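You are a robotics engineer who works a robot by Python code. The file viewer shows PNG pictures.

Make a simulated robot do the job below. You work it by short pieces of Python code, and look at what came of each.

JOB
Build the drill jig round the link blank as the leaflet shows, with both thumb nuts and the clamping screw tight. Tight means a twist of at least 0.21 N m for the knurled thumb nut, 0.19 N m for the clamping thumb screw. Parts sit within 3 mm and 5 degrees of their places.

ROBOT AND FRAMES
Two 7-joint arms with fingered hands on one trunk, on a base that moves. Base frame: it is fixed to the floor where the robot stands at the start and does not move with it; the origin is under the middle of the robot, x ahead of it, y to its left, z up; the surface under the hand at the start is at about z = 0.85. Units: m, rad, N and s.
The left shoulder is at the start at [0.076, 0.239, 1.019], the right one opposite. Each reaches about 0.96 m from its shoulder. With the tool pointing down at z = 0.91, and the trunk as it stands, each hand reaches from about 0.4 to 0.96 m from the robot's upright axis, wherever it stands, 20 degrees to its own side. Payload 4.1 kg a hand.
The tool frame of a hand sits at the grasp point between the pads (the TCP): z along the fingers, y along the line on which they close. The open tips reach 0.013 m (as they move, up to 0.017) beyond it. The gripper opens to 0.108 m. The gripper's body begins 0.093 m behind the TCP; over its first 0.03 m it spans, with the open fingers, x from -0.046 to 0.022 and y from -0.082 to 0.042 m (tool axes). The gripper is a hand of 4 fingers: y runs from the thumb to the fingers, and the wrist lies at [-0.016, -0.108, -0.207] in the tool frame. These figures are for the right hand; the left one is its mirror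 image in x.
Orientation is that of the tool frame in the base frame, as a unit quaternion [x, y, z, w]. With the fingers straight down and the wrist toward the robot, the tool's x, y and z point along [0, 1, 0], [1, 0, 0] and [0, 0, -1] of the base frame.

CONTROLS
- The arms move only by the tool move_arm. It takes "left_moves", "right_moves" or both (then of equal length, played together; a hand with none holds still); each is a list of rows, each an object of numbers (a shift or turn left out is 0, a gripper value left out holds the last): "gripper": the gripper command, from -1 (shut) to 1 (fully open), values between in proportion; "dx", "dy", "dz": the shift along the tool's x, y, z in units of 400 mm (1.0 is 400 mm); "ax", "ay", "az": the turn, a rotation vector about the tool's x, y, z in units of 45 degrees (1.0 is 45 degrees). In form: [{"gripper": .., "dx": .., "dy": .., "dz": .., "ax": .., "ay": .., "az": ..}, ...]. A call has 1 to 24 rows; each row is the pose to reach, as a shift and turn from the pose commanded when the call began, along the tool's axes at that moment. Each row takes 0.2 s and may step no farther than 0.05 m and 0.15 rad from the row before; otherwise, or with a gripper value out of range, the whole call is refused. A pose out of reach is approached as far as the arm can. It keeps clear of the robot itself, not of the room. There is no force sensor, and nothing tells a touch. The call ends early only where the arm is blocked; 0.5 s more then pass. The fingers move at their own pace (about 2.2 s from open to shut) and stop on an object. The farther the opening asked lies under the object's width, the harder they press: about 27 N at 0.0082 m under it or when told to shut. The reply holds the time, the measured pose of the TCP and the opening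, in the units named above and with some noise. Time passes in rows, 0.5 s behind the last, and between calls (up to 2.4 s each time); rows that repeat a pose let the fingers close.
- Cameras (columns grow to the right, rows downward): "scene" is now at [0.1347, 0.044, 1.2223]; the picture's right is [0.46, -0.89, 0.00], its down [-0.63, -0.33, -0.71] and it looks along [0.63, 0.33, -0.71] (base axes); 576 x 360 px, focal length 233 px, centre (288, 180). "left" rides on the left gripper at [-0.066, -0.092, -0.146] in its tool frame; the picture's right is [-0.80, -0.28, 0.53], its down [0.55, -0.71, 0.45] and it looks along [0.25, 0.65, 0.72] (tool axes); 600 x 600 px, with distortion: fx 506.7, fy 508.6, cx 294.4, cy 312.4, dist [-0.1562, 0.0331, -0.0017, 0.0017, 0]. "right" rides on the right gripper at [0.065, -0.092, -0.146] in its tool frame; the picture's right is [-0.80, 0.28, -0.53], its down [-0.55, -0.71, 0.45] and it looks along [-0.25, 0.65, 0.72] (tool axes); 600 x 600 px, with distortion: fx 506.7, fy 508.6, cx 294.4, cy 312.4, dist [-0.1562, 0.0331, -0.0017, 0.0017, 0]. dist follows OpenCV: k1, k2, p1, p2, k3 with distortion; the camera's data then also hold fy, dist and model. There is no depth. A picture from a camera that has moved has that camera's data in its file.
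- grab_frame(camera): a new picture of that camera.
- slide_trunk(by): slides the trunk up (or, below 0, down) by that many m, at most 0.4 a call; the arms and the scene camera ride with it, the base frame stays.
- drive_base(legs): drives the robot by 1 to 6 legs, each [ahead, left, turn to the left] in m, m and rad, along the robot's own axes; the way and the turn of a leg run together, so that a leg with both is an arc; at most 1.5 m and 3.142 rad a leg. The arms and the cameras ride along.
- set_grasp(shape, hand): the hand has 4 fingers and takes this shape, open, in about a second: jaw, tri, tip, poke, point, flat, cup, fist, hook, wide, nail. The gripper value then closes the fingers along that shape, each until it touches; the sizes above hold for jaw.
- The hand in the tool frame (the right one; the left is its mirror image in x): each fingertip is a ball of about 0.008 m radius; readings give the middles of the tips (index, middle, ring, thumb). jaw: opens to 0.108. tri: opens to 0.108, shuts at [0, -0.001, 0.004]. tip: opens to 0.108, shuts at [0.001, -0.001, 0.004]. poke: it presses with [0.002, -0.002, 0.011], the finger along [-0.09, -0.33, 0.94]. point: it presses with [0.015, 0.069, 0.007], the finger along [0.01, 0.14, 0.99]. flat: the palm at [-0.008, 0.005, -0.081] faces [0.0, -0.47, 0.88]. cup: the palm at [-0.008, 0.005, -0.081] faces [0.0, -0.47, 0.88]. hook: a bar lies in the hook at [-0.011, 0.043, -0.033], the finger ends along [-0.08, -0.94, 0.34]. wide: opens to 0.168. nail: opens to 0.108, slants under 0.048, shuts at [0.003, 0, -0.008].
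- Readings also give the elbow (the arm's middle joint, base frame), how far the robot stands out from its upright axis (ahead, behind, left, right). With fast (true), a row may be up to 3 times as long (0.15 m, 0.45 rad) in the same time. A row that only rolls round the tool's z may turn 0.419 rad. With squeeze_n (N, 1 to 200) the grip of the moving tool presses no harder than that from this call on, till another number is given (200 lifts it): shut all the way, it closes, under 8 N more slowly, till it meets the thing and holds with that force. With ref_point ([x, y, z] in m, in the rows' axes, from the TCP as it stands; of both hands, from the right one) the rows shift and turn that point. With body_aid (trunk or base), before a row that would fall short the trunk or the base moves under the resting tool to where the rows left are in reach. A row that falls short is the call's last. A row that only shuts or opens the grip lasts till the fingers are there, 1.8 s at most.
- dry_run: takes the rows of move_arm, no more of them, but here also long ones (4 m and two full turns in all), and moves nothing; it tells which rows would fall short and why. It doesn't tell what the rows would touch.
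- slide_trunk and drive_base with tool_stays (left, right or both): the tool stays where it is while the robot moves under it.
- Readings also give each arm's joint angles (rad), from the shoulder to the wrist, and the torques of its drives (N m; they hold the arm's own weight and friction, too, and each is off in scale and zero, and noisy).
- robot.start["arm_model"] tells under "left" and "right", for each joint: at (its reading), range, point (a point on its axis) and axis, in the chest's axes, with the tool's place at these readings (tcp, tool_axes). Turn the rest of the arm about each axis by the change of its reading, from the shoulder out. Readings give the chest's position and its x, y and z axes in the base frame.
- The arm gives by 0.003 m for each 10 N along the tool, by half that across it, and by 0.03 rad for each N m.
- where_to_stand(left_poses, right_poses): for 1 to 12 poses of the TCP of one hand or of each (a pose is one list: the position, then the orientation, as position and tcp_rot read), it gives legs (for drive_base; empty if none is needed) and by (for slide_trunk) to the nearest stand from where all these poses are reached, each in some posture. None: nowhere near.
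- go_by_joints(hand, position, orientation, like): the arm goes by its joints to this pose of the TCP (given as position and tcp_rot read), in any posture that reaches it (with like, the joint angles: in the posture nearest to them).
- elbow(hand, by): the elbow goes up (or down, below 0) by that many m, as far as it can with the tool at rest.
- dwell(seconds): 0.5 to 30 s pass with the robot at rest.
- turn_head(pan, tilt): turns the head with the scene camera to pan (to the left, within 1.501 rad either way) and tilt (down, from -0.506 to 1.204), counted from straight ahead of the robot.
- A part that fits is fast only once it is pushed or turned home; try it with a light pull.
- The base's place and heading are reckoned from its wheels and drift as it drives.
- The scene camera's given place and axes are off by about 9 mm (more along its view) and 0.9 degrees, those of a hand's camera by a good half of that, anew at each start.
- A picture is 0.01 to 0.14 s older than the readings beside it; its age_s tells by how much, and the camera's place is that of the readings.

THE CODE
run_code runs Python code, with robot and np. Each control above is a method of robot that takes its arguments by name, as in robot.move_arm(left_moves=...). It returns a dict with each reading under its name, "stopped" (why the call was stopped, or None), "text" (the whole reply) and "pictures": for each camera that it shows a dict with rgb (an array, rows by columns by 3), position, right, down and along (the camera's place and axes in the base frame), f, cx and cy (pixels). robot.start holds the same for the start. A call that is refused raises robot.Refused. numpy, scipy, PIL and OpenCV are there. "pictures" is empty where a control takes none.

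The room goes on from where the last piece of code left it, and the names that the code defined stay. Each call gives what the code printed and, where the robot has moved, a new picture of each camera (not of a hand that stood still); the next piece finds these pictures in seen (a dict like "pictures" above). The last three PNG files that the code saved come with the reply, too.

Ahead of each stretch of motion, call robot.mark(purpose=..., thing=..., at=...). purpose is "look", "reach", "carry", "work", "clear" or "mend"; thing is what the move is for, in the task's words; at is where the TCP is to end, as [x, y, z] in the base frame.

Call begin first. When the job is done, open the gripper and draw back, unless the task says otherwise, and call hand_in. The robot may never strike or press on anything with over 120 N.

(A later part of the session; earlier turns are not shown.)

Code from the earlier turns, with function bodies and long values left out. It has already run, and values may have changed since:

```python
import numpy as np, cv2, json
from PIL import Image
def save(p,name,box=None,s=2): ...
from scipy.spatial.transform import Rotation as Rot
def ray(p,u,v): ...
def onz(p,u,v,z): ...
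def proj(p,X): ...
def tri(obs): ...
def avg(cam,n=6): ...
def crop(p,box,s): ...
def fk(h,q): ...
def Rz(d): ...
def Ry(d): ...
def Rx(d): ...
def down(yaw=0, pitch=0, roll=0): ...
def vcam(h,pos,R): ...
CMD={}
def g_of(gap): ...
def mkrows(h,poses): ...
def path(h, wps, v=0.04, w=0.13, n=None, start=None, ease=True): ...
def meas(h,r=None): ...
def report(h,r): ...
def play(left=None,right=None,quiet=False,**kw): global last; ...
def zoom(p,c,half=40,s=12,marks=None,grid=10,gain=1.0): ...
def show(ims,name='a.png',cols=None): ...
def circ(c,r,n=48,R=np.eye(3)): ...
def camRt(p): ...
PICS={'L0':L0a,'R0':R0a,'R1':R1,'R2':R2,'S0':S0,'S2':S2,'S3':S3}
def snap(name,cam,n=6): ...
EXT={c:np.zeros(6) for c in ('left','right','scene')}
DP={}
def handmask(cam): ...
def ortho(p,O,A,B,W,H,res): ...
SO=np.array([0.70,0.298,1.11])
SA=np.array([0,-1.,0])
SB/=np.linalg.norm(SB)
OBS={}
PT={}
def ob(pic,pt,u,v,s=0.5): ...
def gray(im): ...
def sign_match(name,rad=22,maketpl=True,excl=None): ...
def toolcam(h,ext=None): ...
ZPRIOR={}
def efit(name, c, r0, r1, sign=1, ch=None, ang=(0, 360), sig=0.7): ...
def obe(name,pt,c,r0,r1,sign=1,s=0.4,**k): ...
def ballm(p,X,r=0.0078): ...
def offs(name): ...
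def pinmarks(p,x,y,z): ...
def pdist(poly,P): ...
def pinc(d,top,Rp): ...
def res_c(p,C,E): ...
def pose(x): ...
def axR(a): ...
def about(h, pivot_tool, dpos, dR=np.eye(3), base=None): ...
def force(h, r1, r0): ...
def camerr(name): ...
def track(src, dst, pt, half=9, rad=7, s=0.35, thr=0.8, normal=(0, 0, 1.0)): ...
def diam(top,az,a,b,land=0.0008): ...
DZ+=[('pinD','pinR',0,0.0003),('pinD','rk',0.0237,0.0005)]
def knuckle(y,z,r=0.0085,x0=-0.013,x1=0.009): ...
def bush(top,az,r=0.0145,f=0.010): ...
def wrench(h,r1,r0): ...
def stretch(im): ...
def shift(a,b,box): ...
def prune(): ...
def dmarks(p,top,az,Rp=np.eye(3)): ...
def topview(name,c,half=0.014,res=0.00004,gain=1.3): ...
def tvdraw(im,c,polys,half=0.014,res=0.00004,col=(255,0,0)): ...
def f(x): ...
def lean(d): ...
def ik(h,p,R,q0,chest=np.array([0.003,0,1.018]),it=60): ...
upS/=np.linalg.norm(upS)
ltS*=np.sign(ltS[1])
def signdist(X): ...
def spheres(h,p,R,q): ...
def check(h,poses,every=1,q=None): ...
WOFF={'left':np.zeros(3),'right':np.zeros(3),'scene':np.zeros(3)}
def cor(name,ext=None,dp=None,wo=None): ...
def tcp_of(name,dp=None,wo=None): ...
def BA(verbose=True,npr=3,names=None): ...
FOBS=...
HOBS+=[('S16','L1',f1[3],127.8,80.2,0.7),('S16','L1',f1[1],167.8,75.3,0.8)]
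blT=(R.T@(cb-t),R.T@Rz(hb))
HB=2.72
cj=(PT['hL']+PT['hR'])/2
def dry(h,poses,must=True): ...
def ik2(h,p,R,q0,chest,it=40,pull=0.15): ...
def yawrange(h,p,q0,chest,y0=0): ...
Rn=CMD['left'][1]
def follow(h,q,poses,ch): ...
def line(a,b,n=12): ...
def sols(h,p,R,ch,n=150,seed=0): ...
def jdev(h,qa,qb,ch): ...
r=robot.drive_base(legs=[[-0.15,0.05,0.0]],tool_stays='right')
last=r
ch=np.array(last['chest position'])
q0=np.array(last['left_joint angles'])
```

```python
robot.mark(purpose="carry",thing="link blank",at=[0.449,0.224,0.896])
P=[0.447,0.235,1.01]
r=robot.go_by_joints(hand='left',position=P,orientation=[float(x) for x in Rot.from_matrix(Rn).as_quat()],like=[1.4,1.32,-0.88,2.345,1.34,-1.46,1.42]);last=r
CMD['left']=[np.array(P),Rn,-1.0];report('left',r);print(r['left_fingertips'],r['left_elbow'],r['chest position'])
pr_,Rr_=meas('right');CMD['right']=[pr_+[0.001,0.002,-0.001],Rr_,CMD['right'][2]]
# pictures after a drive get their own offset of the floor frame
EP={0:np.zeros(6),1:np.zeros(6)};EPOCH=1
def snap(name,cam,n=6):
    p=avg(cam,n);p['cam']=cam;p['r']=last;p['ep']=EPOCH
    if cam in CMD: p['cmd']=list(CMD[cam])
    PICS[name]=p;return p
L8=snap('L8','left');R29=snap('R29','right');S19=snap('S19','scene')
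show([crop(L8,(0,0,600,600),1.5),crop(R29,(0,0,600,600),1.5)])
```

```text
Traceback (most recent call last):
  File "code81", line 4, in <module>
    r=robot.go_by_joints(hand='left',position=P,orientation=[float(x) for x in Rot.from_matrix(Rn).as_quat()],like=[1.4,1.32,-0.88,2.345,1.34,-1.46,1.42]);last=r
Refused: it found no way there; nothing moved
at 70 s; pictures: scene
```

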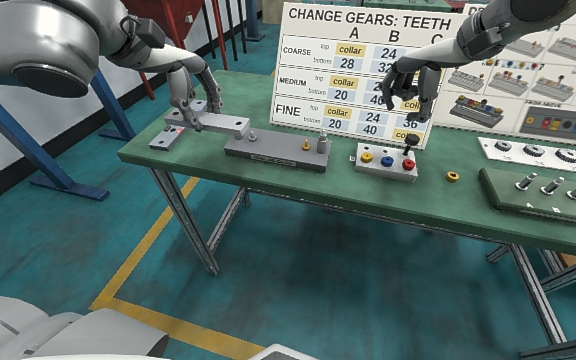

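```python
pl_,Rl_=meas('left');CMD['left']=[pl_.copy(),Rl_,-1.0]
pr_,Rr_=meas('right');CMD['right']=[pr_+[0.001,0.002,-0.001],Rr_,CMD['right'][2]]
seat=np.array([0.45,0.225,0.896])
for wps in ([((0.447,0.235,0.99),Rn),(seat,)],[((0.40,0.36,0.99),Rn),((0.46,0.30,0.99),),((0.447,0.235,0.97),),(seat,)],[((0.36,0.42,0.99),Rn),((0.46,0.40,0.99),),((0.447,0.235,0.97),),(seat,)]):
    dry('left',path('left',wps),must=False)
print(robot.dry_run(left_moves=mkrows('left',path('left',[((0.447,0.235,0.99),Rn),(seat,)])))['text'])
```

```text
every row is in reach
every row is in reach
every row is in reach
every row is in reach
left fingertips at the last pose, as now bent (base frame): [[0.476, 0.215, 0.893], [0.476, 0.233, 0.891], [0.444, 0.261, 0.962], [0.424, 0.226, 0.892]]
at 70 s; pictures: scene
```

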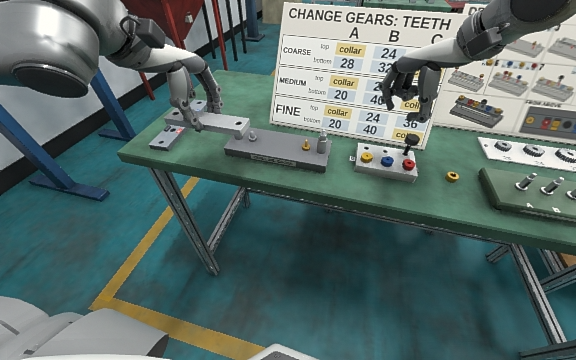

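```python
EPO={0:np.zeros(6),1:np.zeros(6)};EPOCH=1;C0=np.array([0.45,0.2,0.87])
for a in ['L7','R28','S18']: PICS[a]['ep']=1;PICS[a].pop('loose',None)
def snap(name,cam,n=6):
    p=avg(cam,n);p['cam']=cam;p['r']=last;p['ep']=EPOCH
    if cam in CMD: p['cmd']=list(CMD[cam])
    PICS[name]=p;return p
def cor(name,ext=None,dp=None,wo=None):
    p=PICS[name] if isinstance(name,str) else name
    e=(EXT[p['cam']] if ext is None else ext)+((DP.get(name,0) if isinstance(name,str) else 0) if dp is None else dp)
    if '_R' not in p or not isinstance(name,str):
        R,t=camRt(p);U,_,V=np.linalg.svd(R);R=U@V
        if isinstance(name,str): p['_R']=R
    else: R,t=p['_R'],np.array(p['position'])
    q=dict(p);pos=t+R@e[3:];M=R@Rot.from_rotvec(e[:3]).as_matrix()
    if isinstance(name,str):
        if wo is None: wo=np.r_[WOFF[p['cam']],EPO[p.get('ep',0)]]
        pos=pos+wo[:3]
        if p.get('ep',0):
            Rw=Rot.from_rotvec(wo[3:6]).as_matrix();pos=Rw@(pos-C0)+C0+wo[6:9];M=Rw@M
    q['position']=pos;q['right'],q['down'],q['along']=M.T;return q
def BA(verbose=True,npr=3,names=None):
    from collections import Counter
    cnt=Counter(k[1] for k in OBS);pts=[k for k in cnt if cnt[k]>1 or k in ZPRIOR];pset=set(pts);used={k[0] for k in OBS if k[1] in pset}|{a for h in HOBS for a in h[:2]};pics=[a for a in PICS if a in used]
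    for k in pts:
        if k not in PT:
            o=[(cor(a),*OBS[(a,b)][:2]) for a,b in OBS if b==k];PT[k]=tri(o)[0] if k not in ZPRIOR else onz(*o[0],ZPRIOR[k][0])
    cams=['left','right','scene'];eps=sorted(EPO);ie={e:21+6*i for i,e in enumerate(eps)};n0=21+6*len(eps);ip={k:n0+6*len(pics)+3*i for i,k in enumerate(pts)};ia={a:n0+6*i for i,a in enumerate(pics)};ic={c:6*i for i,c in enumerate(cams)}
    x0=np.concatenate([EXT[c] for c in cams]+[WOFF['left']]+[EPO[e] for e in eps]+[DP.get(k,np.zeros(6)) for k in pics]+[PT[k] for k in pts])
    by={a:[] for a in pics}
    for a,b in OBS:
        if b in ip: by[a].append(b)
    UV={a:np.array([OBS[(a,b)] for b in by[a]]) for a in pics};IX={a:np.array([[ip[b]+j for j in range(3)] for b in by[a]]) for a in pics}
    sE={'left':[0.006]*3+[0.004]*3,'right':[0.006]*3+[0.004]*3,'scene':[0.01]*3+[0.006]*3}
    blocks=[([18,19,20],lambda x:x[18:21]/0.003,None)];r6=lambda i:list(range(i,i+6))
    ep=lambda a:PICS[a].get('ep',0)
    W=lambda x,a:np.r_[x[18:21] if PICS[a]['cam']=='left' else np.zeros(3),x[ie[ep(a)]:ie[ep(a)]+6]];wi=lambda a:([18,19,20] if PICS[a]['cam']=='left' else [])+(r6(ie[ep(a)]) if ep(a) else [])
    for c in cams: blocks.append((r6(ic[c]),lambda x,c=c:x[ic[c]:ic[c]+6]/sE[c],None))
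    for e in eps: blocks.append((r6(ie[e]),lambda x,e=e:x[ie[e]:ie[e]+6]/np.array([0.001,0.001,0.02,0.01,0.01,0.001]),None))
    def fo(x,a):
        c=PICS[a]['cam'];return proj(cor(a,x[ic[c]:ic[c]+6],x[ia[a]:ia[a]+6],W(x,a)),x[IX[a]]).reshape(-1,2)-UV[a][:,:2]
    def rob(e): return e/(1+(e/3)**2)**0.25
    for a in pics:
        blocks.append((r6(ia[a]),lambda x,a=a:x[ia[a]:ia[a]+6]/([0.0015]*3+[0.0006]*3)/PICS[a].get('loose',1),None))
        if by[a]: blocks.append((r6(ic[PICS[a]['cam']])+r6(ia[a])+wi(a),lambda x,a=a:rob((fo(x,a)/UV[a][:,2:]).ravel()),IX[a]))
    ff=lambda x,o:proj(toolcam(o[0],x[ic[o[0]]:ic[o[0]]+6]),o[1])-o[2:4]
    for o in FOBS: blocks.append((r6(ic[o[0]]),lambda x,o=o:ff(x,o)/o[4],None))
    def fh(x,o):
        c=PICS[o[0]]['cam'];t,R=tcp_of(o[1],x[ia[o[1]]:ia[o[1]]+6],W(x,o[1]));return proj(cor(o[0],x[ic[c]:ic[c]+6],x[ia[o[0]]:ia[o[0]]+6],W(x,o[0])),t+R@o[2])-o[3:5]
    for o in HOBS: blocks.append((r6(ic[PICS[o[0]]['cam']])+r6(ia[o[0]])+r6(ia[o[1]])+sorted(set(wi(o[0])+wi(o[1]))),lambda x,o=o:fh(x,o)/o[5],None))
    for k,(z,s) in ZPRIOR.items():
        if k in ip: blocks.append(([ip[k]+2],lambda x,k=k,z=z,s=s:np.array([(x[ip[k]+2]-z)/s]),None))
    for a,b,dz,s in DZ:
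        if a in ip and b in ip: blocks.append(([ip[a]+2,ip[b]+2],lambda x,a=a,b=b,dz=dz,s=s:np.array([(x[ip[a]+2]-x[ip[b]+2]-dz)/s]),None))
    x=x0.copy();h=1e-6
    for it in range(8):
        H=np.eye(len(x))*1e-3;g=np.zeros(len(x))
        for idx,fn,ix in blocks:
            r=np.asarray(fn(x));cols=list(idx)+([] if ix is None else list(ix.ravel()));J=np.zeros((len(r),len(cols)))
            for j,i in enumerate(idx):
                x[i]+=h;J[:,j]=(fn(x)-r)/h;x[i]-=h
            if ix is not None:
                for d in range(3):
                    x[ix[:,d]]+=h;D=(fn(x)-r)/h;x[ix[:,d]]-=h
                    for n in range(len(ix)): J[2*n:2*n+2,len(idx)+3*n+d]=D[2*n:2*n+2]
            H[np.ix_(cols,cols)]+=J.T@J;g[cols]+=J.T@r
        dx=-np.linalg.solve(H,g);x+=dx
        if np.abs(dx).max()<3e-5: break
    for c in cams: EXT[c]=x[ic[c]:ic[c]+6].copy()
    WOFF['left']=x[18:21].copy()
    for e in eps: EPO[e]=x[ie[e]:ie[e]+6].copy()
    for a in pics: DP[a]=x[ia[a]:ia[a]+6].copy()
    for k in pts: PT[k]=x[ip[k]:ip[k]+3].copy()
    if verbose:
        sd=np.sqrt(np.diag(np.linalg.inv(H)))
        print('epoch',EPOCH,np.round(EPO[EPOCH]*1e3,1),'sd',np.round(sd[ie[EPOCH]:ie[EPOCH]+6]*1e3,1))
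        if names is None or verbose==2:
            for c in cams: print(c,'ext',np.round(EXT[c]*1e3,1),'sd',np.round(sd[ic[c]:ic[c]+6]*1e3,1))
            print('woff',np.round(x[18:21]*1e3,1),np.round(sd[18:21]*1e3,1));print('fingers',[np.round(ff(x,o),1).tolist() for o in FOBS],[np.round(fh(x,o),1).tolist() for o in HOBS])
        for a in pics:
            if not by[a]: continue
            e=fo(x,a);bad=[(b,np.round(q,1).tolist()) for b,q,s in zip(by[a],e,UV[a][:,2]) if np.abs(q).max()>2.5*s]
            if (npr and a in pics[-npr:]) or (bad and verbose==2): print(a,len(by[a]),'rms %.2f'%np.sqrt((e**2).mean()),'dp',np.round(DP[a]*1e3,1),bad)
        for k in (pts if names is None else names):
            if k in ip and not k.startswith('sg'): print(k,PT[k],np.round(sd[ip[k]:ip[k]+3]*1e3,1))
for a in ['L7','R28','S18']: print(a,[b for (x,b) in OBS if x==a], PICS[a]['r']['robot x, y, heading'],PICS[a]['r']['time_s'])
BA(names=['postL','postR','hL','hR'])
ims=[]
for a in ['L7','R28','S18']:
    p=cor(a);im=cv2.resize(p['rgb'],None,fx=2,fy=2,interpolation=cv2.INTER_CUBIC)
    for k in ['postL','postR','hL','hR','nut1','bY','bB','bR','signBL','baseBR']:
        u=proj(p,PT[k]).ravel()
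        if np.all(np.abs(u)<2000): cv2.circle(im,(int(u[0]*2+1),int(u[1]*2+1)),3,(255,0,0),1)
    Image.fromarray(im).save(a+'.png')
```

```text
L7 ['sgtop1', 'sgMED', 'sgCOA'] [0.0016, -0.001, -0.0] 66.3
R28 ['sgFINE', 'sgtop2', 'sgbot2', 'sgtop1', 'sgtop0', 'sgbot0', 'sgMED', 'sgAA'] [0.0016, -0.001, -0.0] 66.3
S18 ['sgA1', 'sgA2', 'sgA3', 'sgA4', 'sgA5', 'sgB4', 'sgB5', 'sgFINE', 'sgtop2', 'sgbot2', 'sgtop1', 'sgtop0', 'sgbot0', 'sgMED', 'sgCOA', 'sgAA', 'sgH3'] [0.0016, -0.001, -0.0] 66.3
epoch 1 [-0.   0.1  3.8  0.6  6.2 -0.7] sd [1.  1.  3.4 0.7 0.8 0.5]
L7 3 rms 4.23 dp [-0.7  0.4  0.4  0.3  0.4  0.1] [('sgtop1', [-5.3, 2.1]), ('sgMED', [-5.6, 2.3]), ('sgCOA', [-5.7, 2.2])]
R28 8 rms 3.07 dp [-1.3  0.8  0.2  0.3  0.5  0.1] [('sgFINE', [0.0, -3.8]), ('sgtop2', [0.0, -4.1]), ('sgbot2', [-0.0, -4.0]), ('sgtop1', [0.1, -4.4]), ('sgtop0', [-0.0, -4.6]), ('sgbot0', [-0.0, -4.6]), ('sgMED', [-0.0, -3.9]), ('sgAA', [0.0, -5.2])]
S18 17 rms 0.05 dp [ 0.9 -1.8 -0.6 -0.5 -0.3 -0. ] []
postL [0.4425 0.3277 0.9323] [0.5 0.4 0.6]
postR [0.4522 0.1183 0.9319] [0.4 0.4 0.6]
hL [0.4445 0.2908 0.8721] [0.5 0.4 0.6]
hR [0.451  0.1549 0.872 ] [0.4 0.4 0.6]
at 70 s; pictures: L7.png, R28.png, S18.png
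```

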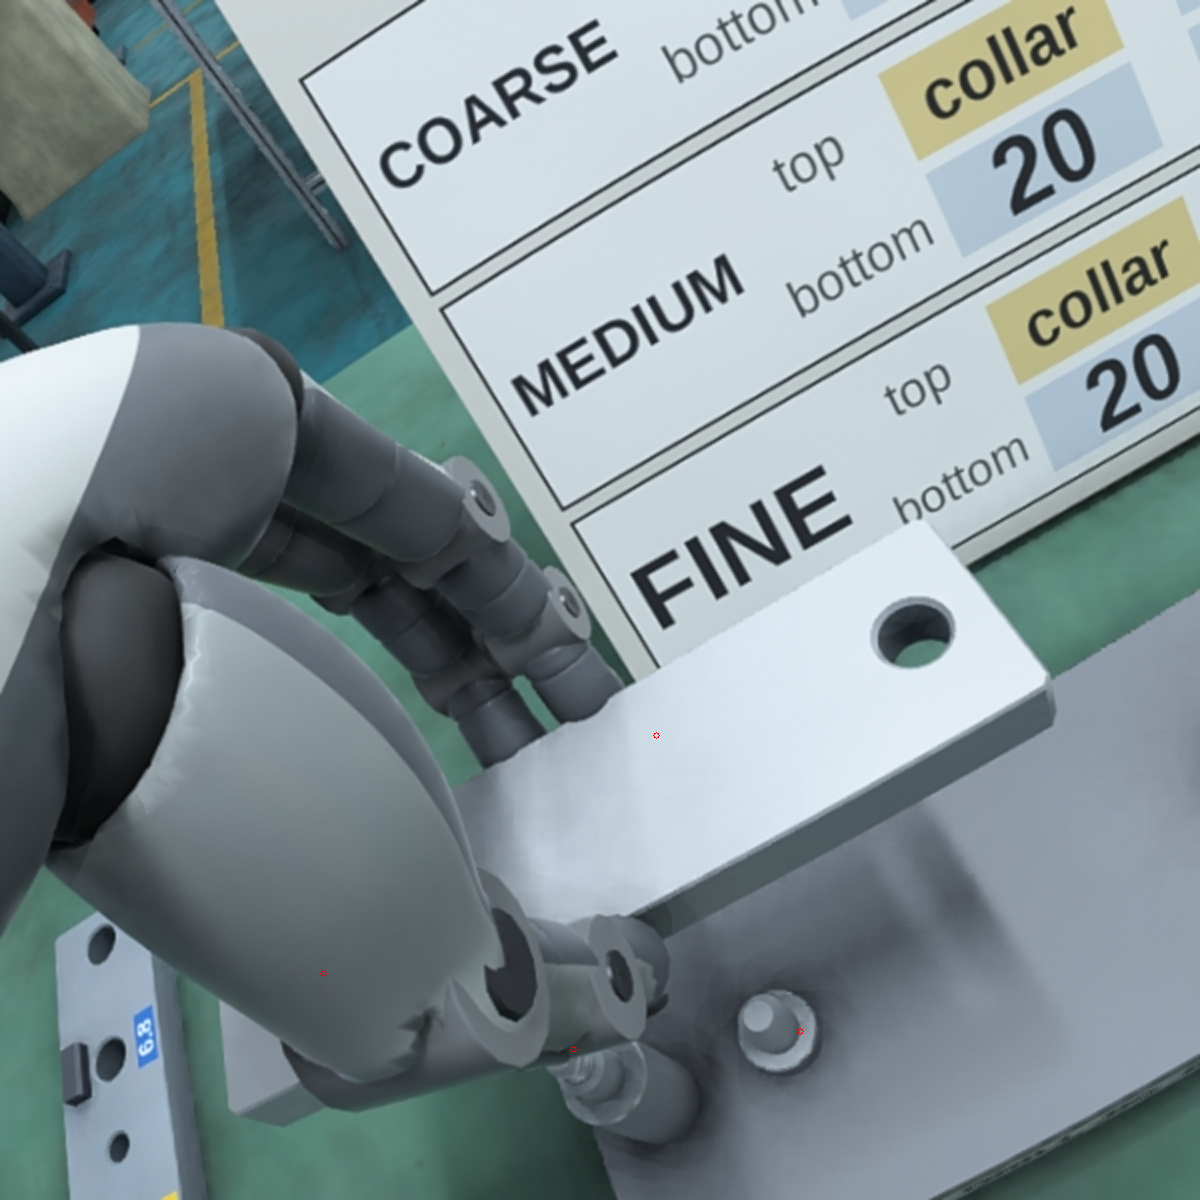

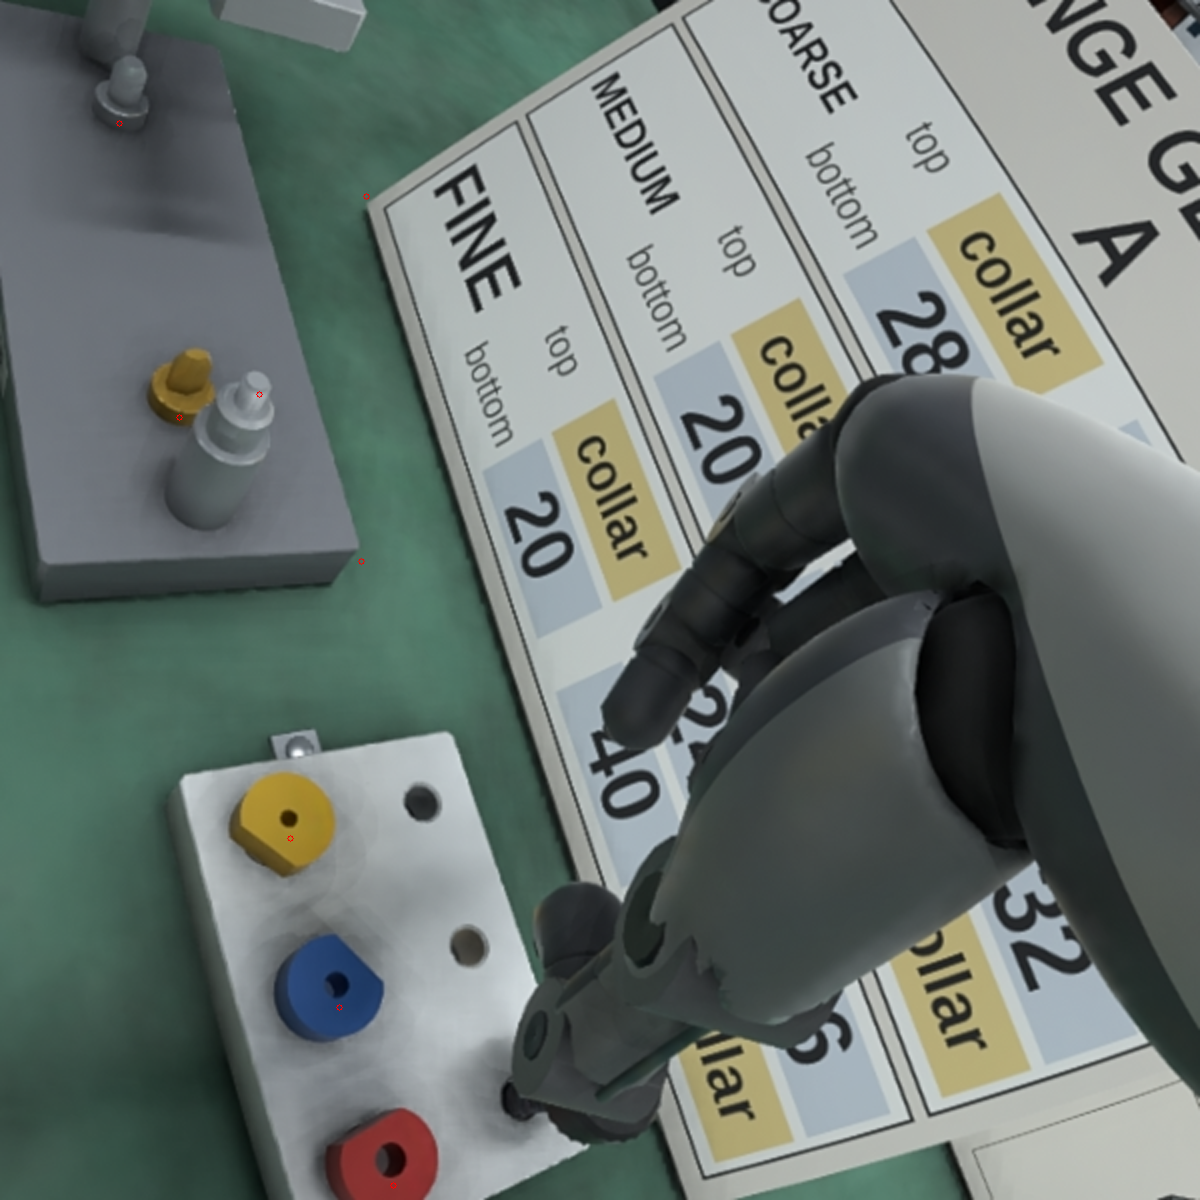

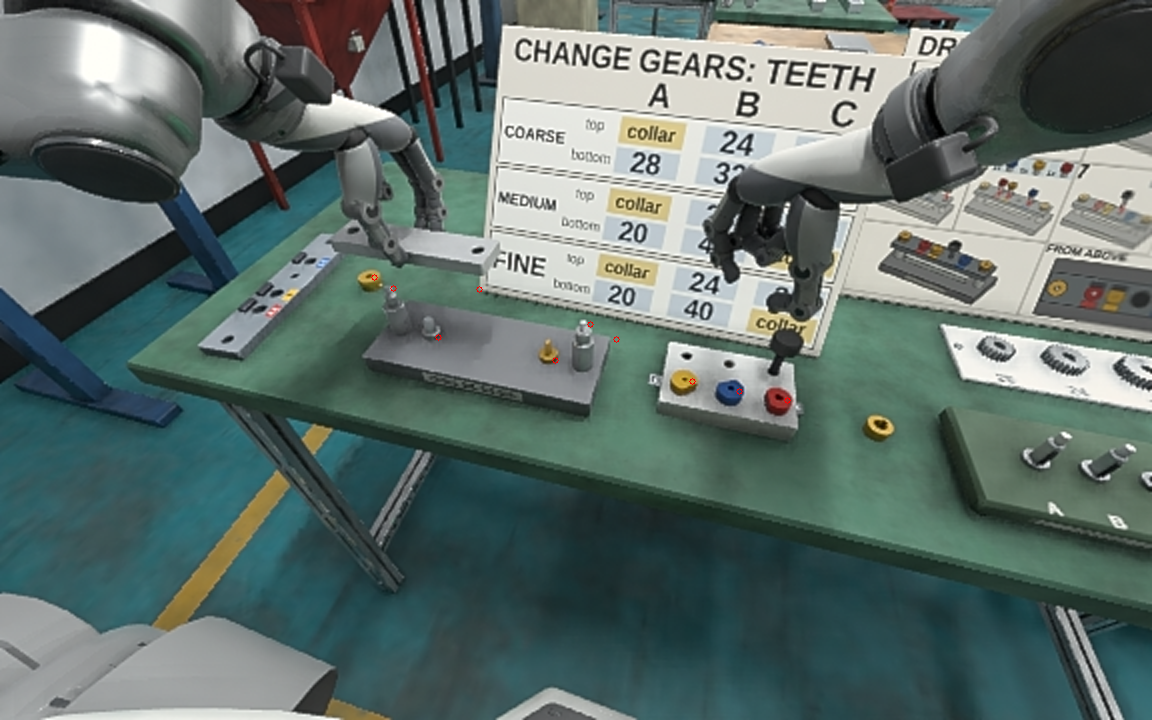

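```python
SG1={k:OBS.pop(k) for k in list(OBS) if k[0] in('L7','R28','S18') and k[1].startswith('sg')}
EPO[1][:]=0
for a in ['L7','R28','S18']: DP[a]=np.zeros(6)
for k in ['postL','postR','hL','hR','bY','bB','bR','baseBR','nut1','signBL']:
    print(k,[a for (a,b) in OBS if b==k])
ims=[]
for a,k in [('R28','postR'),('R28','bY'),('R28','bB'),('R28','bR'),('R28','baseBR'),('R28','signBL'),('L7','postL'),('L7','hL')]:
    p=cor(a);u=proj(p,PT[k]).ravel();ims.append(zoom(p,u,25,8,[u]))
show(ims,cols=4)
BA(verbose=2,names=[])
```

```text
postL ['S3', 'R6', 'R7', 'R8', 'R9', 'R10', 'R11', 'R12', 'R13', 'L1']
postR ['R3', 'S3', 'R4', 'R6', 'R13', 'R14']
hL ['S3', 'S0', 'S2', 'R6', 'R7']
hR ['S3', 'S0', 'S2', 'R6', 'R7', 'R8', 'R9', 'R10', 'R11', 'R12', 'R13', 'R21', 'S12']
bY ['R2', 'R3', 'S3', 'S0', 'S2', 'R4', 'R14', 'R15', 'R18', 'R19', 'R27']
bB ['R2', 'R3', 'S0', 'S2', 'S3', 'R14', 'R15', 'R18', 'R19', 'R27']
bR ['R2', 'S0', 'S2', 'S3', 'R14', 'R27']
baseBR ['R3', 'S3', 'R4']
nut1 ['R7', 'L0', 'S3', 'R8', 'R9', 'R10', 'R11', 'R12', 'L1']
signBL ['R3', 'S3', 'R6', 'R7', 'R8', 'R9', 'R10', 'R11', 'R12', 'R13', 'L1']
epoch 1 [0. 0. 0. 0. 0. 0.] sd [ 1.  1. 20. 10. 10.  1.]
left ext [-1.7  4.   0.4  1.1  1.5  2.3] sd [2.1 2.1 2.1 0.7 0.6 0.9]
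right ext [ -4.5   8.    6.2  -1.5  -2.2 -10. ] sd [1.4 1.1 1.  0.4 0.5 0.6]
scene ext [ -1.    2.5  -6.9  -0.9   4.6 -11. ] sd [1.8 1.4 1.1 0.8 1.  0.8]
woff [-0.3 -0.7 -4.6] [0.9 0.7 1. ]
fingers [[1.5, -0.4], [-0.1, -2.3], [0.4, -1.4], [0.9, -1.1], [-0.8, 1.3], [0.8, 1.3], [-0.5, 1.5], [0.7, -4.2], [-2.0, -0.1], [1.0, -1.0], [1.1, 2.1], [-1.9, -0.8], [2.6, 1.5], [-2.6, 1.3]] [[-0.2, 0.0], [0.1, -0.1], [0.3, 0.0], [0.1, 0.2], [0.3, 0.2], [0.5, 0.9], [-0.5, -1.9]]
L3 3 rms 0.12 dp [ 0.4 -0.7 -0.1 -0.5 -0.3  0.3] []
L4 3 rms 0.05 dp [-0.1  0.2  0.1  0.2  0.1  0.1] []
L5 3 rms 0.10 dp [ 0.4  0.4 -0.1  0.3 -0.2 -0.4] []
at 70 s; pictures: a.png
```

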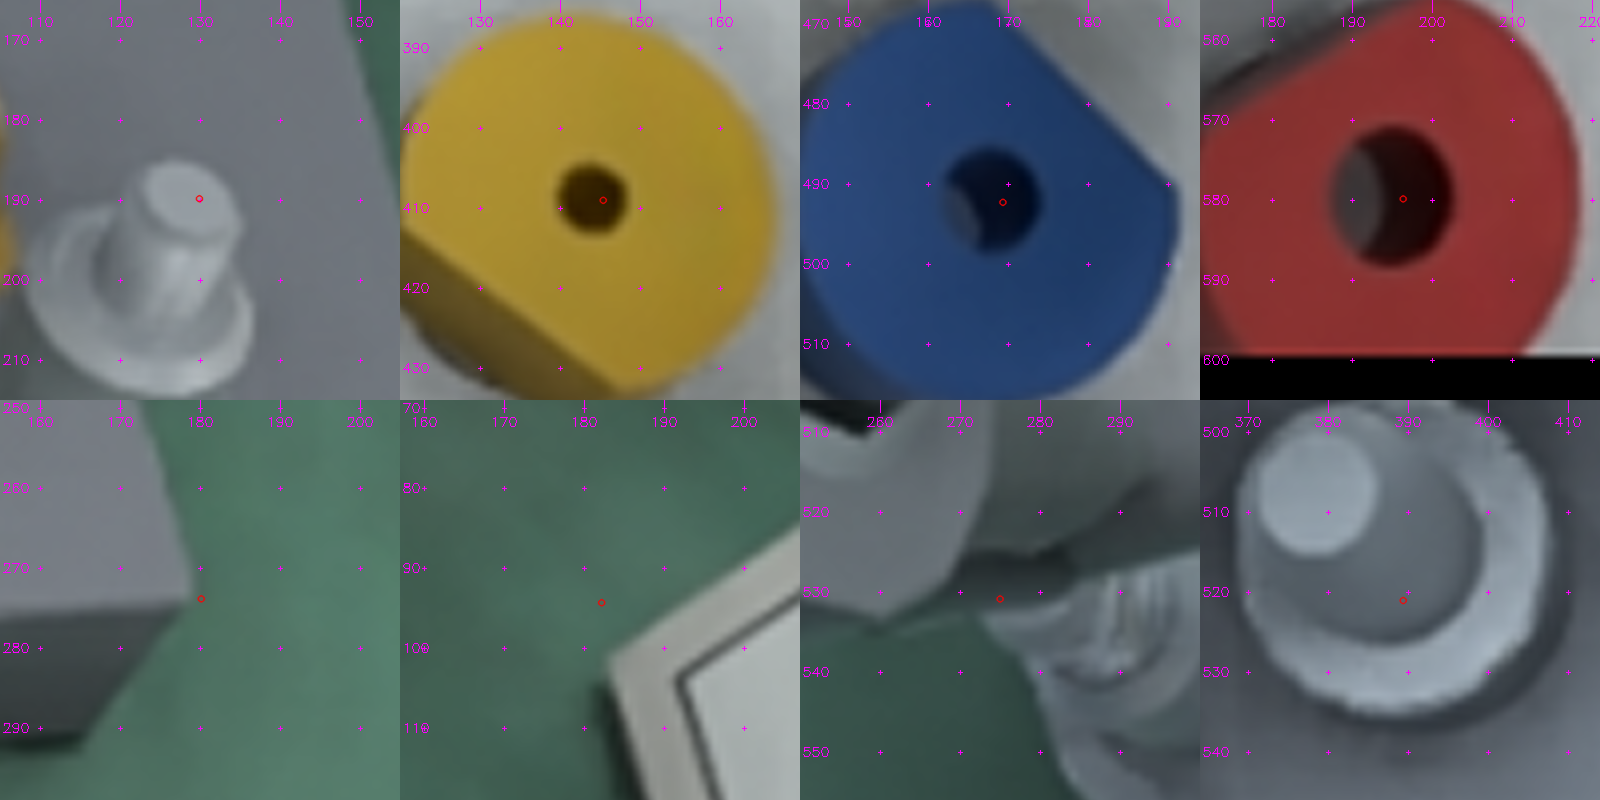

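```python
print({k:(a) for k in ['sgFINE','sgtop1','sgMED'] for a in [[a for a,b in OBS if b==k]]})
for a in ['L7','R28','S18']: PICS[a]['r']=None
for k in ['bY','bB','bR']: print(k,track('R27','R28',k))
print(track('R14','R28','postR',half=6,rad=5,thr=0.7),track('R4','R28','baseBR',half=6,rad=5,thr=0.7))
for k in ['bY','bB','bR','nut1','postR']: print(k,track('S3','S18',k,half=5,rad=4,thr=0.7,s=0.5))
BA(names=['postL','postR','hL','hR','bY','bB','bR'])
from scipy.optimize import least_squares
def fs(x):
    Rw=Rz(np.degrees(x[2])) if False else Rot.from_rotvec([0,0,x[2]]).as_matrix()
    return np.concatenate([proj(cor(a),Rw@(PT[b]-[0.6,0.1,0])+[0.6+x[0],0.1+x[1],0]).ravel()-np.array(o[:2]) for (a,b),o in SG1.items()])
sol=least_squares(fs,[0,0,0],x_scale=0.01);print('sign shift mm, mrad',sol.x*1e3,np.sqrt((sol.fun**2).mean()))
print(np.round(sol.fun.reshape(-1,2),1).tolist())
print(Rz(90).round(2),Rz(np.pi/2).round(2))
```

```text
{'sgFINE': ['R3', 'S3', 'S0', 'S2', 'S4', 'S6', 'S9', 'R21', 'R22', 'R27', 'S16'], 'sgtop1': ['R27', 'S16', 'L1'], 'sgMED': ['R6', 'S3', 'S0', 'S2', 'S4', 'S6', 'S9', 'S14', 'S15', 'R26', 'R27', 'S16', 'L1']}
bY (array([-1.5, -0.2]), 1.0)
bB (array([-1.8, -0.5]), 1.0)
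bR (array([-1.8, -0.8]), 1.0)
(array([-1.5, -0.2]), 0.95) (array([-1.5, -0.5]), 0.96)
bY (array([0. , 0.2]), 0.96)
bB (array([-0.2,  0. ]), 0.96)
bR (array([0., 0.]), 0.96)
nut1 (array([0., 0.]), 0.96)
postR (array([0.2, 0. ]), 0.92)
epoch 1 [ 0.1 -0.2  0.3  0.1 -0.3  0.4] sd [1.  1.  2.  0.7 0.6 0.6]
L5 3 rms 0.10 dp [ 0.4  0.4 -0.1  0.3 -0.2 -0.4] []
R28 5 rms 0.11 dp [ 0.1  0.8  0.2  0.2  0.  -0. ] []
S18 5 rms 0.15 dp [-0.1 -0.6 -0.2 -0.1  0.  -0.1] []
postL [0.4426 0.3277 0.9322] [0.5 0.4 0.6]
postR [0.4523 0.1183 0.9318] [0.4 0.4 0.6]
hL [0.4446 0.2908 0.872 ] [0.5 0.4 0.6]
hR [0.4511 0.1549 0.8719] [0.4 0.4 0.6]
bY [0.4549 0.0133 0.883 ] [0.4 0.4 0.6]
bB [ 0.4569 -0.0317  0.883 ] [0.5 0.4 0.7]
bR [ 0.4589 -0.0765  0.883 ] [0.5 0.4 0.7]
sign shift mm, mrad [ -1.4775  -9.0436 -13.5728] 0.8694368879004134
[[-0.4, 3.7], [-0.9, 2.8], [0.1, 2.9], [0.4, 0.3], [0.3, 0.3], [0.3, 0.3], [0.2, 0.3], [0.1, 0.3], [0.1, 0.5], [-0.0, 0.5], [0.3, -0.0], [0.2, 0.1], [0.0, 0.1], [0.3, 0.1], [0.6, 0.2], [0.5, 0.2], [0.5, 0.1], [0.7, 0.2], [0.6, 0.3], [0.7, 0.4], [1.0, 0.4], [0.3, 0.4], [0.2, 0.2], [0.5, 0.6], [0.7, 0.9], [0.5, 0.8], [1.1, 0.9], [0.5, 0.8]]
[[ 0. -1.  0.]
 [ 1.  0.  0.]
 [ 0.  0.  1.]] [[ 1.   -0.03  0.  ]
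 [ 0.03  1.    0.  ]
 [ 0.    0.    1.  ]]
at 70 s; pictures: none, as the robot has not moved
```

```python
for a in ['S16','S17','S18']:
    p=cor(a);print(a,p['r']['time_s'] if p['r'] else None)
ims=[]
for a in ['S16','L1','L2','S17','L6','S18']:
    p=cor(a);u=proj(p,PT['signBL']).ravel();u2=proj(p,PT['sgFINE']).ravel();ims.append(zoom(p,u,25,8,[u,u2]))
show(ims,cols=3)
print(SO,SA,SB)
save(PICS['S17'],'b.png')
```

```text
S16 52.1
S17 56.8
S18 None
code11:16: RuntimeWarning: invalid value encountered in cast
  m=np.atleast_2d(m);q=((m-[u0,v0])*s*16).round().astype(np.int32)
[0.7   0.298 1.11 ] [ 0. -1.  0.] [-0.4333  0.     -0.9013]
at 70 s; pictures: a.png, b.png
```

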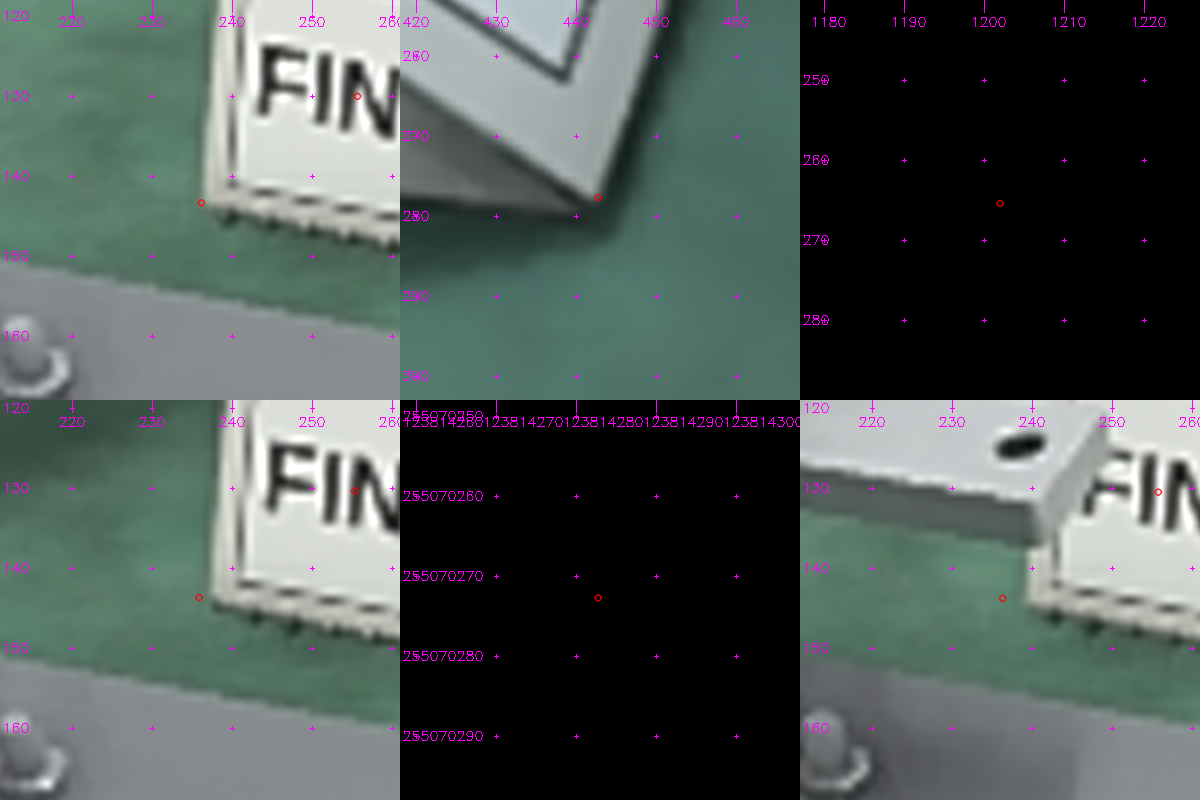

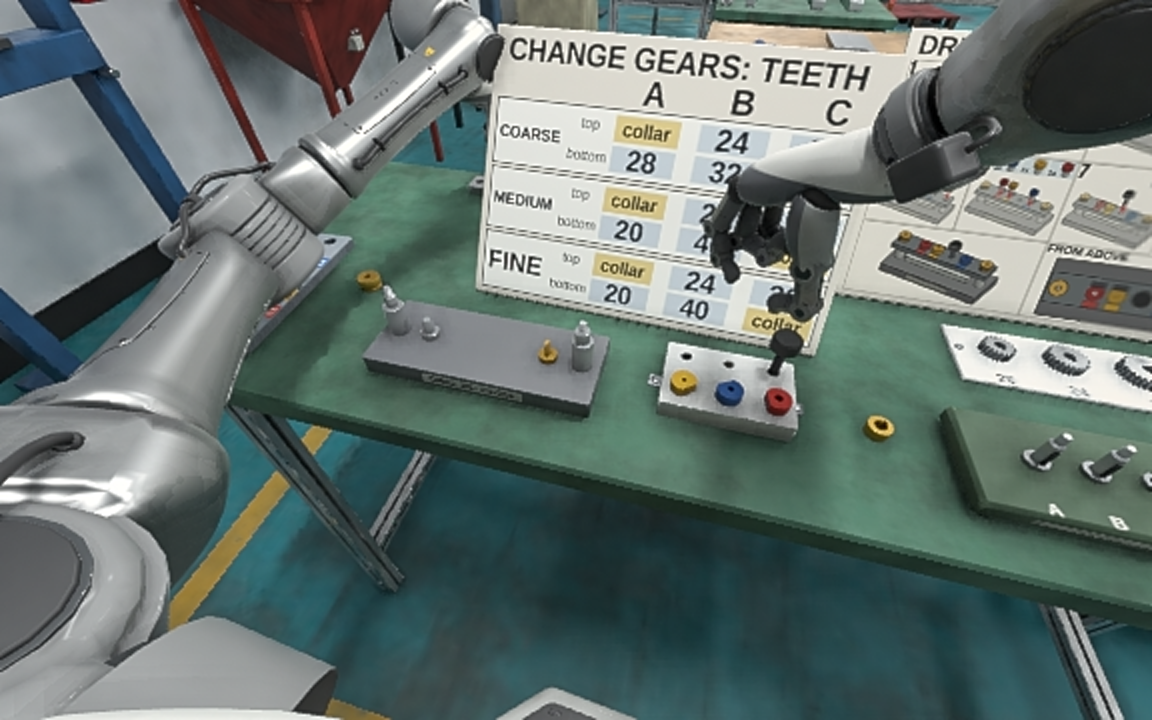

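```python
for a in ['L7','R28','S18']: PICS[a]['ep']=0
EPO[1][:]=0
x=sol.x;Rw=Rot.from_rotvec([0,0,x[2]]).as_matrix();mv=lambda P:Rw@(P-[0.6,0.1,0])+[0.6+x[0],0.1+x[1],0]
for (a,b) in list(OBS):
    if b.startswith('sg'): OBS[(a,'sgo'+b[2:])]=OBS.pop((a,b))
    if b in('signBL','foot'): OBS[(a,'o_'+b)]=OBS.pop((a,b))
for k in list(PT):
    if k.startswith('sg'): PT['sgo'+k[2:]]=PT[k].copy();PT[k]=mv(PT[k])
for k in ('signBL','foot'):
    PT['o_'+k]=PT[k].copy();PT[k]=mv(PT[k])
    if k in ZPRIOR: ZPRIOR['o_'+k]=ZPRIOR.pop(k)
print([d for d in DZ if 'signBL' in d or 'foot' in d])
SO=mv(SO);SA=Rw@SA;SB=Rw@SB;ltS=Rw@ltS;upS=Rw@upS
for a in ['L7','R28','S18']: print(a,sign_match(a))
r=robot.grab_frame(camera='scene');print(r['text'][:1500])
last=r
for a,c in [('L8','left'),('R29','right'),('S19','scene')]: snap(a,c);print(a,sign_match(a))
for k in ['bY','bB','bR','postR','baseBR']: print(k,track('R28','R29',k,half=7,rad=9,thr=0.8))
for k in ['bY','bB','bR','nut1','postR']: print(k,track('S18','S19',k,half=5,rad=4,thr=0.7,s=0.5))
BA(npr=6,names=['postL','postR','hL','hR']);print(prune())
for a in ['L8','R29','S19']:
    p=cor(a);im=cv2.resize(p['rgb'],None,fx=2,fy=2,interpolation=cv2.INTER_CUBIC)
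    for k in ['postL','postR','hL','hR','nut1','bY','bB','bR','signBL','baseBR']:
        u=proj(p,PT[k]).ravel()
        if np.all(np.abs(u)<2000): cv2.circle(im,(int(u[0]*2+1),int(u[1]*2+1)),3,(255,0,0),1)
    Image.fromarray(im).save(a+'.png')
```

```text
[]
L7 8
R28 8
S18 18
taken
L8 6
R29 7
S19 15
bY (array([ 0.2, -0.2]), 0.99)
bB (array([0.8, 0. ]), 0.99)
bR (array([1. , 0.2]), 0.99)
postR (array([ 0.2, -1. ]), 0.99)
baseBR (array([ 0.2, -0.2]), 0.99)
bY (array([ 0.2, -0.2]), 0.96)
bB (array([ 0. , -0.2]), 0.97)
bR (array([ 0.2, -0.2]), 0.97)
nut1 None
postR None
epoch 1 [ 0.2 -0.5 -1.5  0.4 -0.2 -0.2] sd [0.9 0.9 1.7 0.6 0.6 0.5]
L7 8 rms 0.04 dp [-1.5  0.   0.7 -0.   0.8 -0.1] []
R28 13 rms 0.06 dp [-0.   1.  -0.1  0.6  0.1 -0.2] []
S18 22 rms 0.12 dp [-0.   0.2  0.2  0.1 -0.1  0. ] []
L8 6 rms 0.04 dp [ 0.6 -0.2  0.2 -0.1 -0.2 -0.1] []
R29 12 rms 0.09 dp [ 0.2  0.6 -0.3 -0.2  0.1  0.2] []
S19 18 rms 0.07 dp [-0.2 -0.1 -0.4 -0.   0.  -0. ] []
postL [0.4426 0.3277 0.9321] [0.5 0.4 0.6]
postR [0.4522 0.1182 0.9318] [0.4 0.4 0.5]
hL [0.4445 0.2908 0.8719] [0.5 0.4 0.6]
hR [0.451  0.1548 0.8719] [0.4 0.4 0.6]
[]
at 70 s; pictures: L8.png, R29.png, S19.png
```

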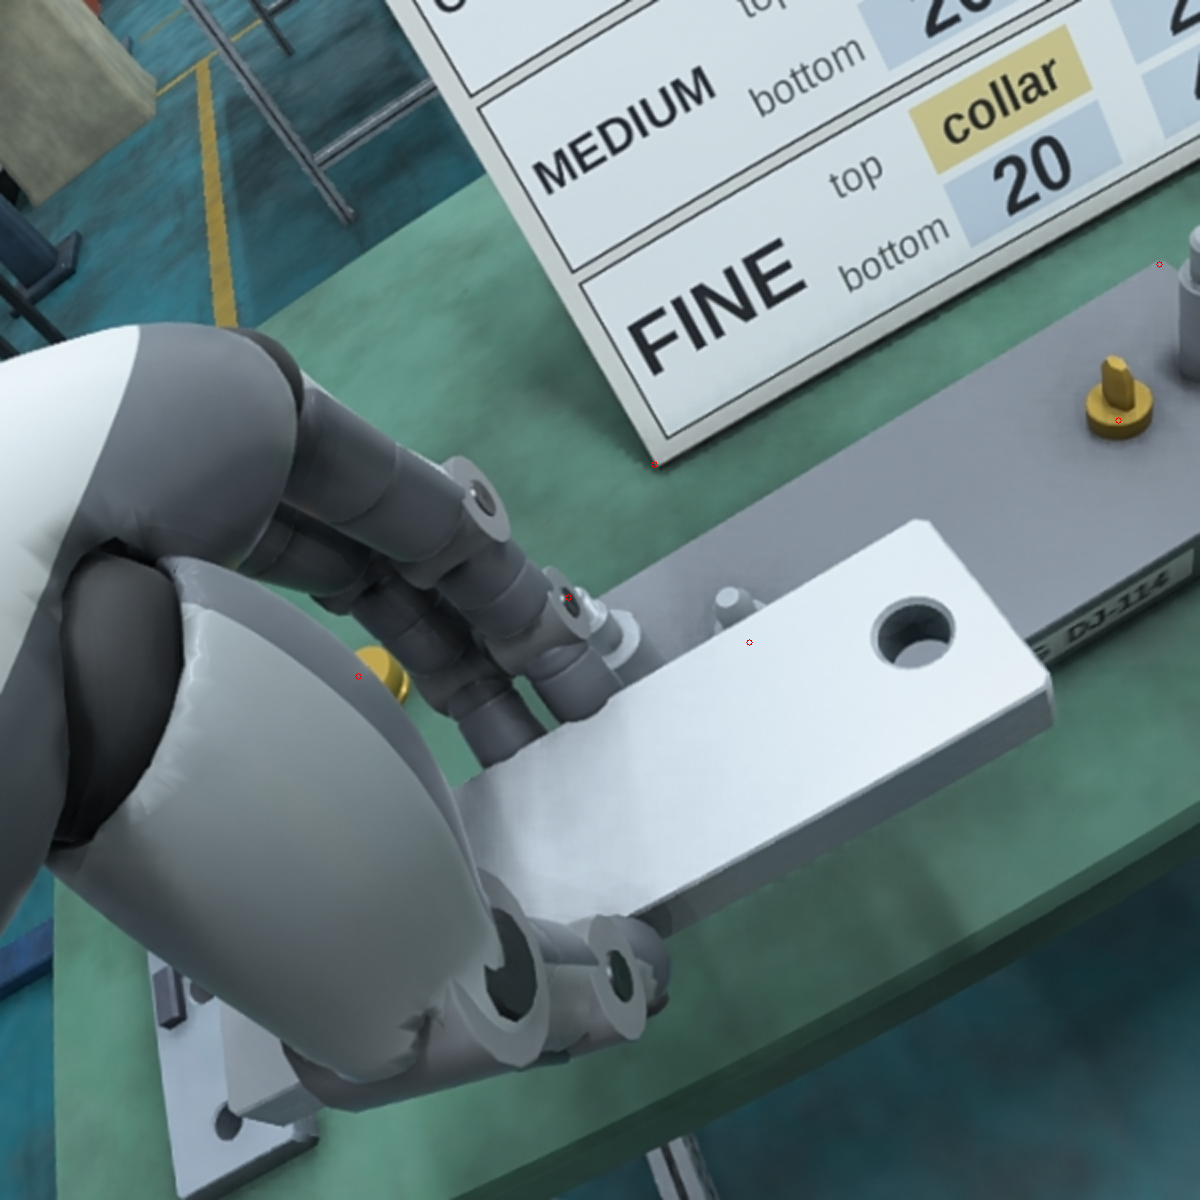

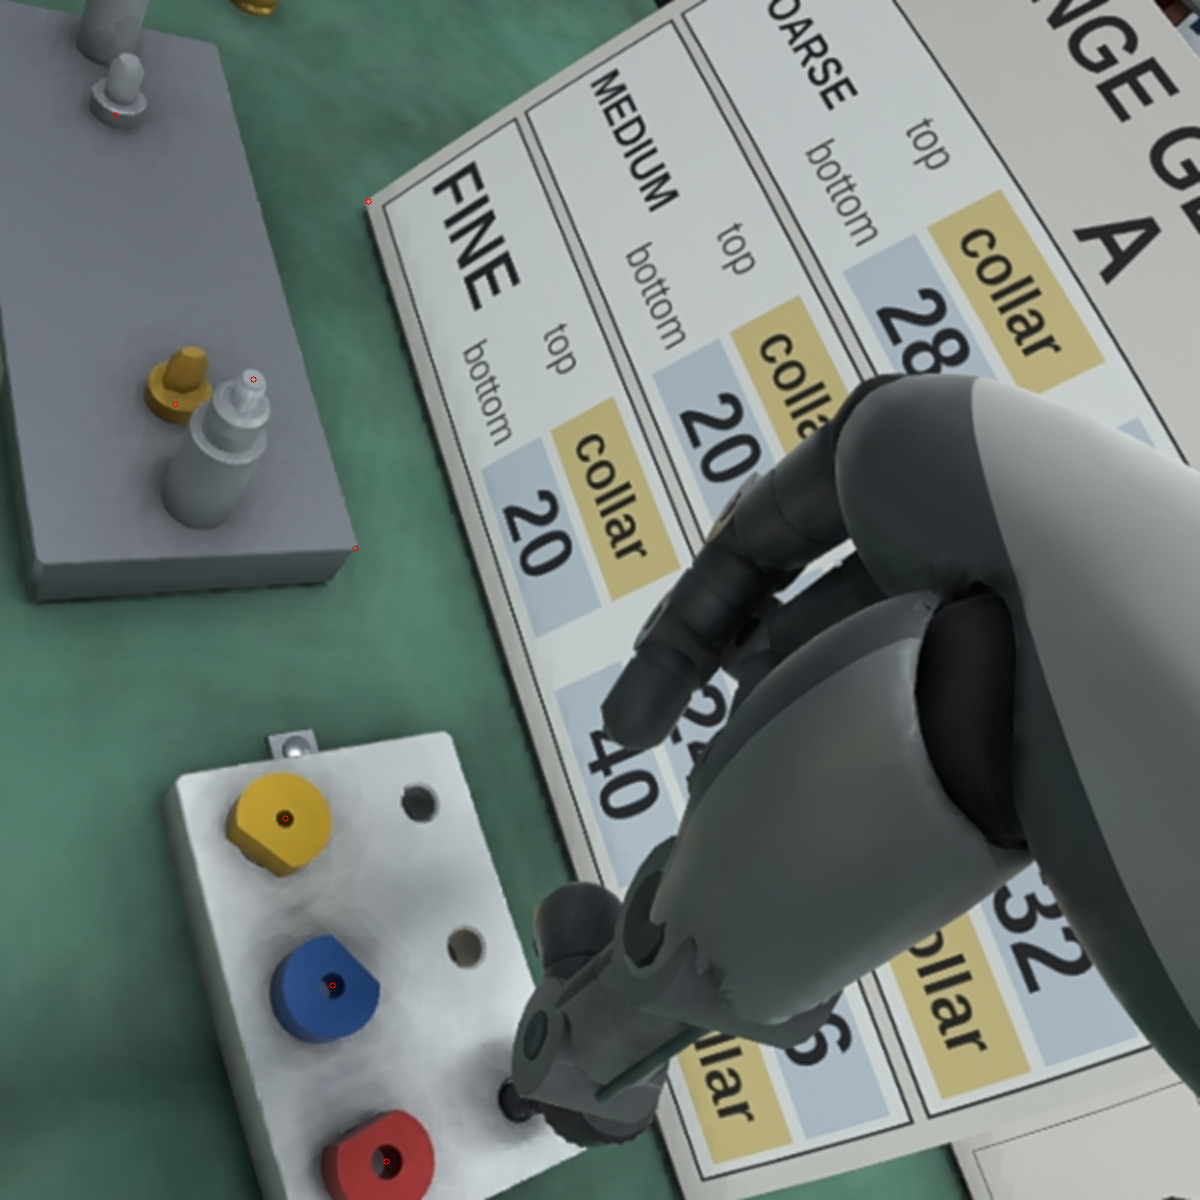

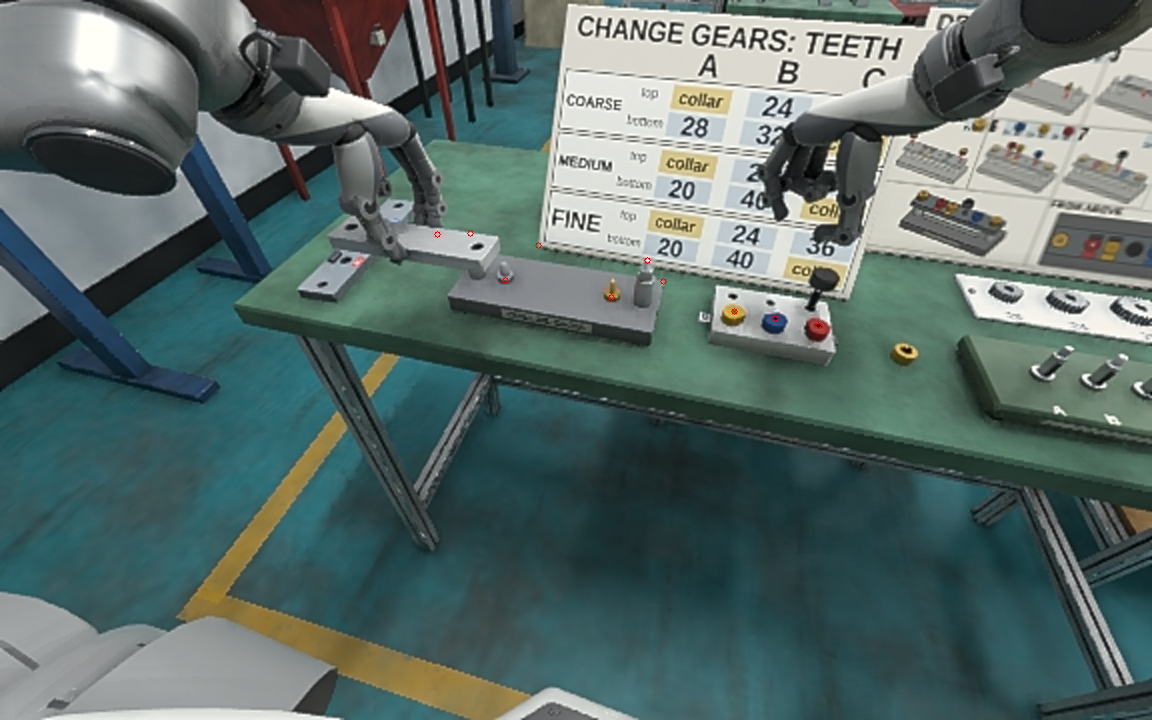

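```python
print(blT,offs('L8'),cj,HB)
t,Rt=tcp_of('L8');print('rot diff',np.degrees(Rot.from_matrix(Rt@CMD['left'][1].T).as_rotvec()),np.degrees(Rot.from_matrix(Rn@CMD['left'][1].T).as_rotvec()))
print((Rt@blT[1]).round(3),(Rn@blT[1]).round(3))
cj=(PT['hL']+PT['hR'])/2
o=offs('L8')
hov=np.array([cj[0],cj[1],0.9165])-Rn@blT[0]+o
print(hov)
P=path('left',[(hov+[-0.035,0.03,0.055],Rn),(hov+[0,0,0.036],),(hov,)],v=0.032)
print(len(P),[np.round(x[0],3).tolist() for x in P]);dry('left',P)
```

```text
(array([ 0.0004, -0.002 , -0.0017]), array([[ 0.0434,  0.9893, -0.139 ],
       [ 0.999 , -0.0414,  0.0179],
       [ 0.012 , -0.1396, -0.9901]])) [-0.      0.0018  0.0056] [0.4479 0.2229 0.8719] 2.72
rot diff [-0.2686  0.0876 -0.0465] [-0.0407  0.0892  0.0276]
[[ 0.999 -0.046 -0.   ]
 [ 0.046  0.999  0.004]
 [-0.    -0.004  1.   ]] [[ 0.999 -0.047  0.   ]
 [ 0.047  0.999 -0.   ]
 [ 0.     0.     1.   ]]
[0.4498 0.224  0.9205]
7 [[0.355, 0.32, 0.988], [0.374, 0.296, 0.985], [0.397, 0.272, 0.98], [0.42, 0.249, 0.974], [0.447, 0.226, 0.962], [0.45, 0.224, 0.939], [0.45, 0.224, 0.92]]
every row is in reach
at 70 s; pictures: scene
```

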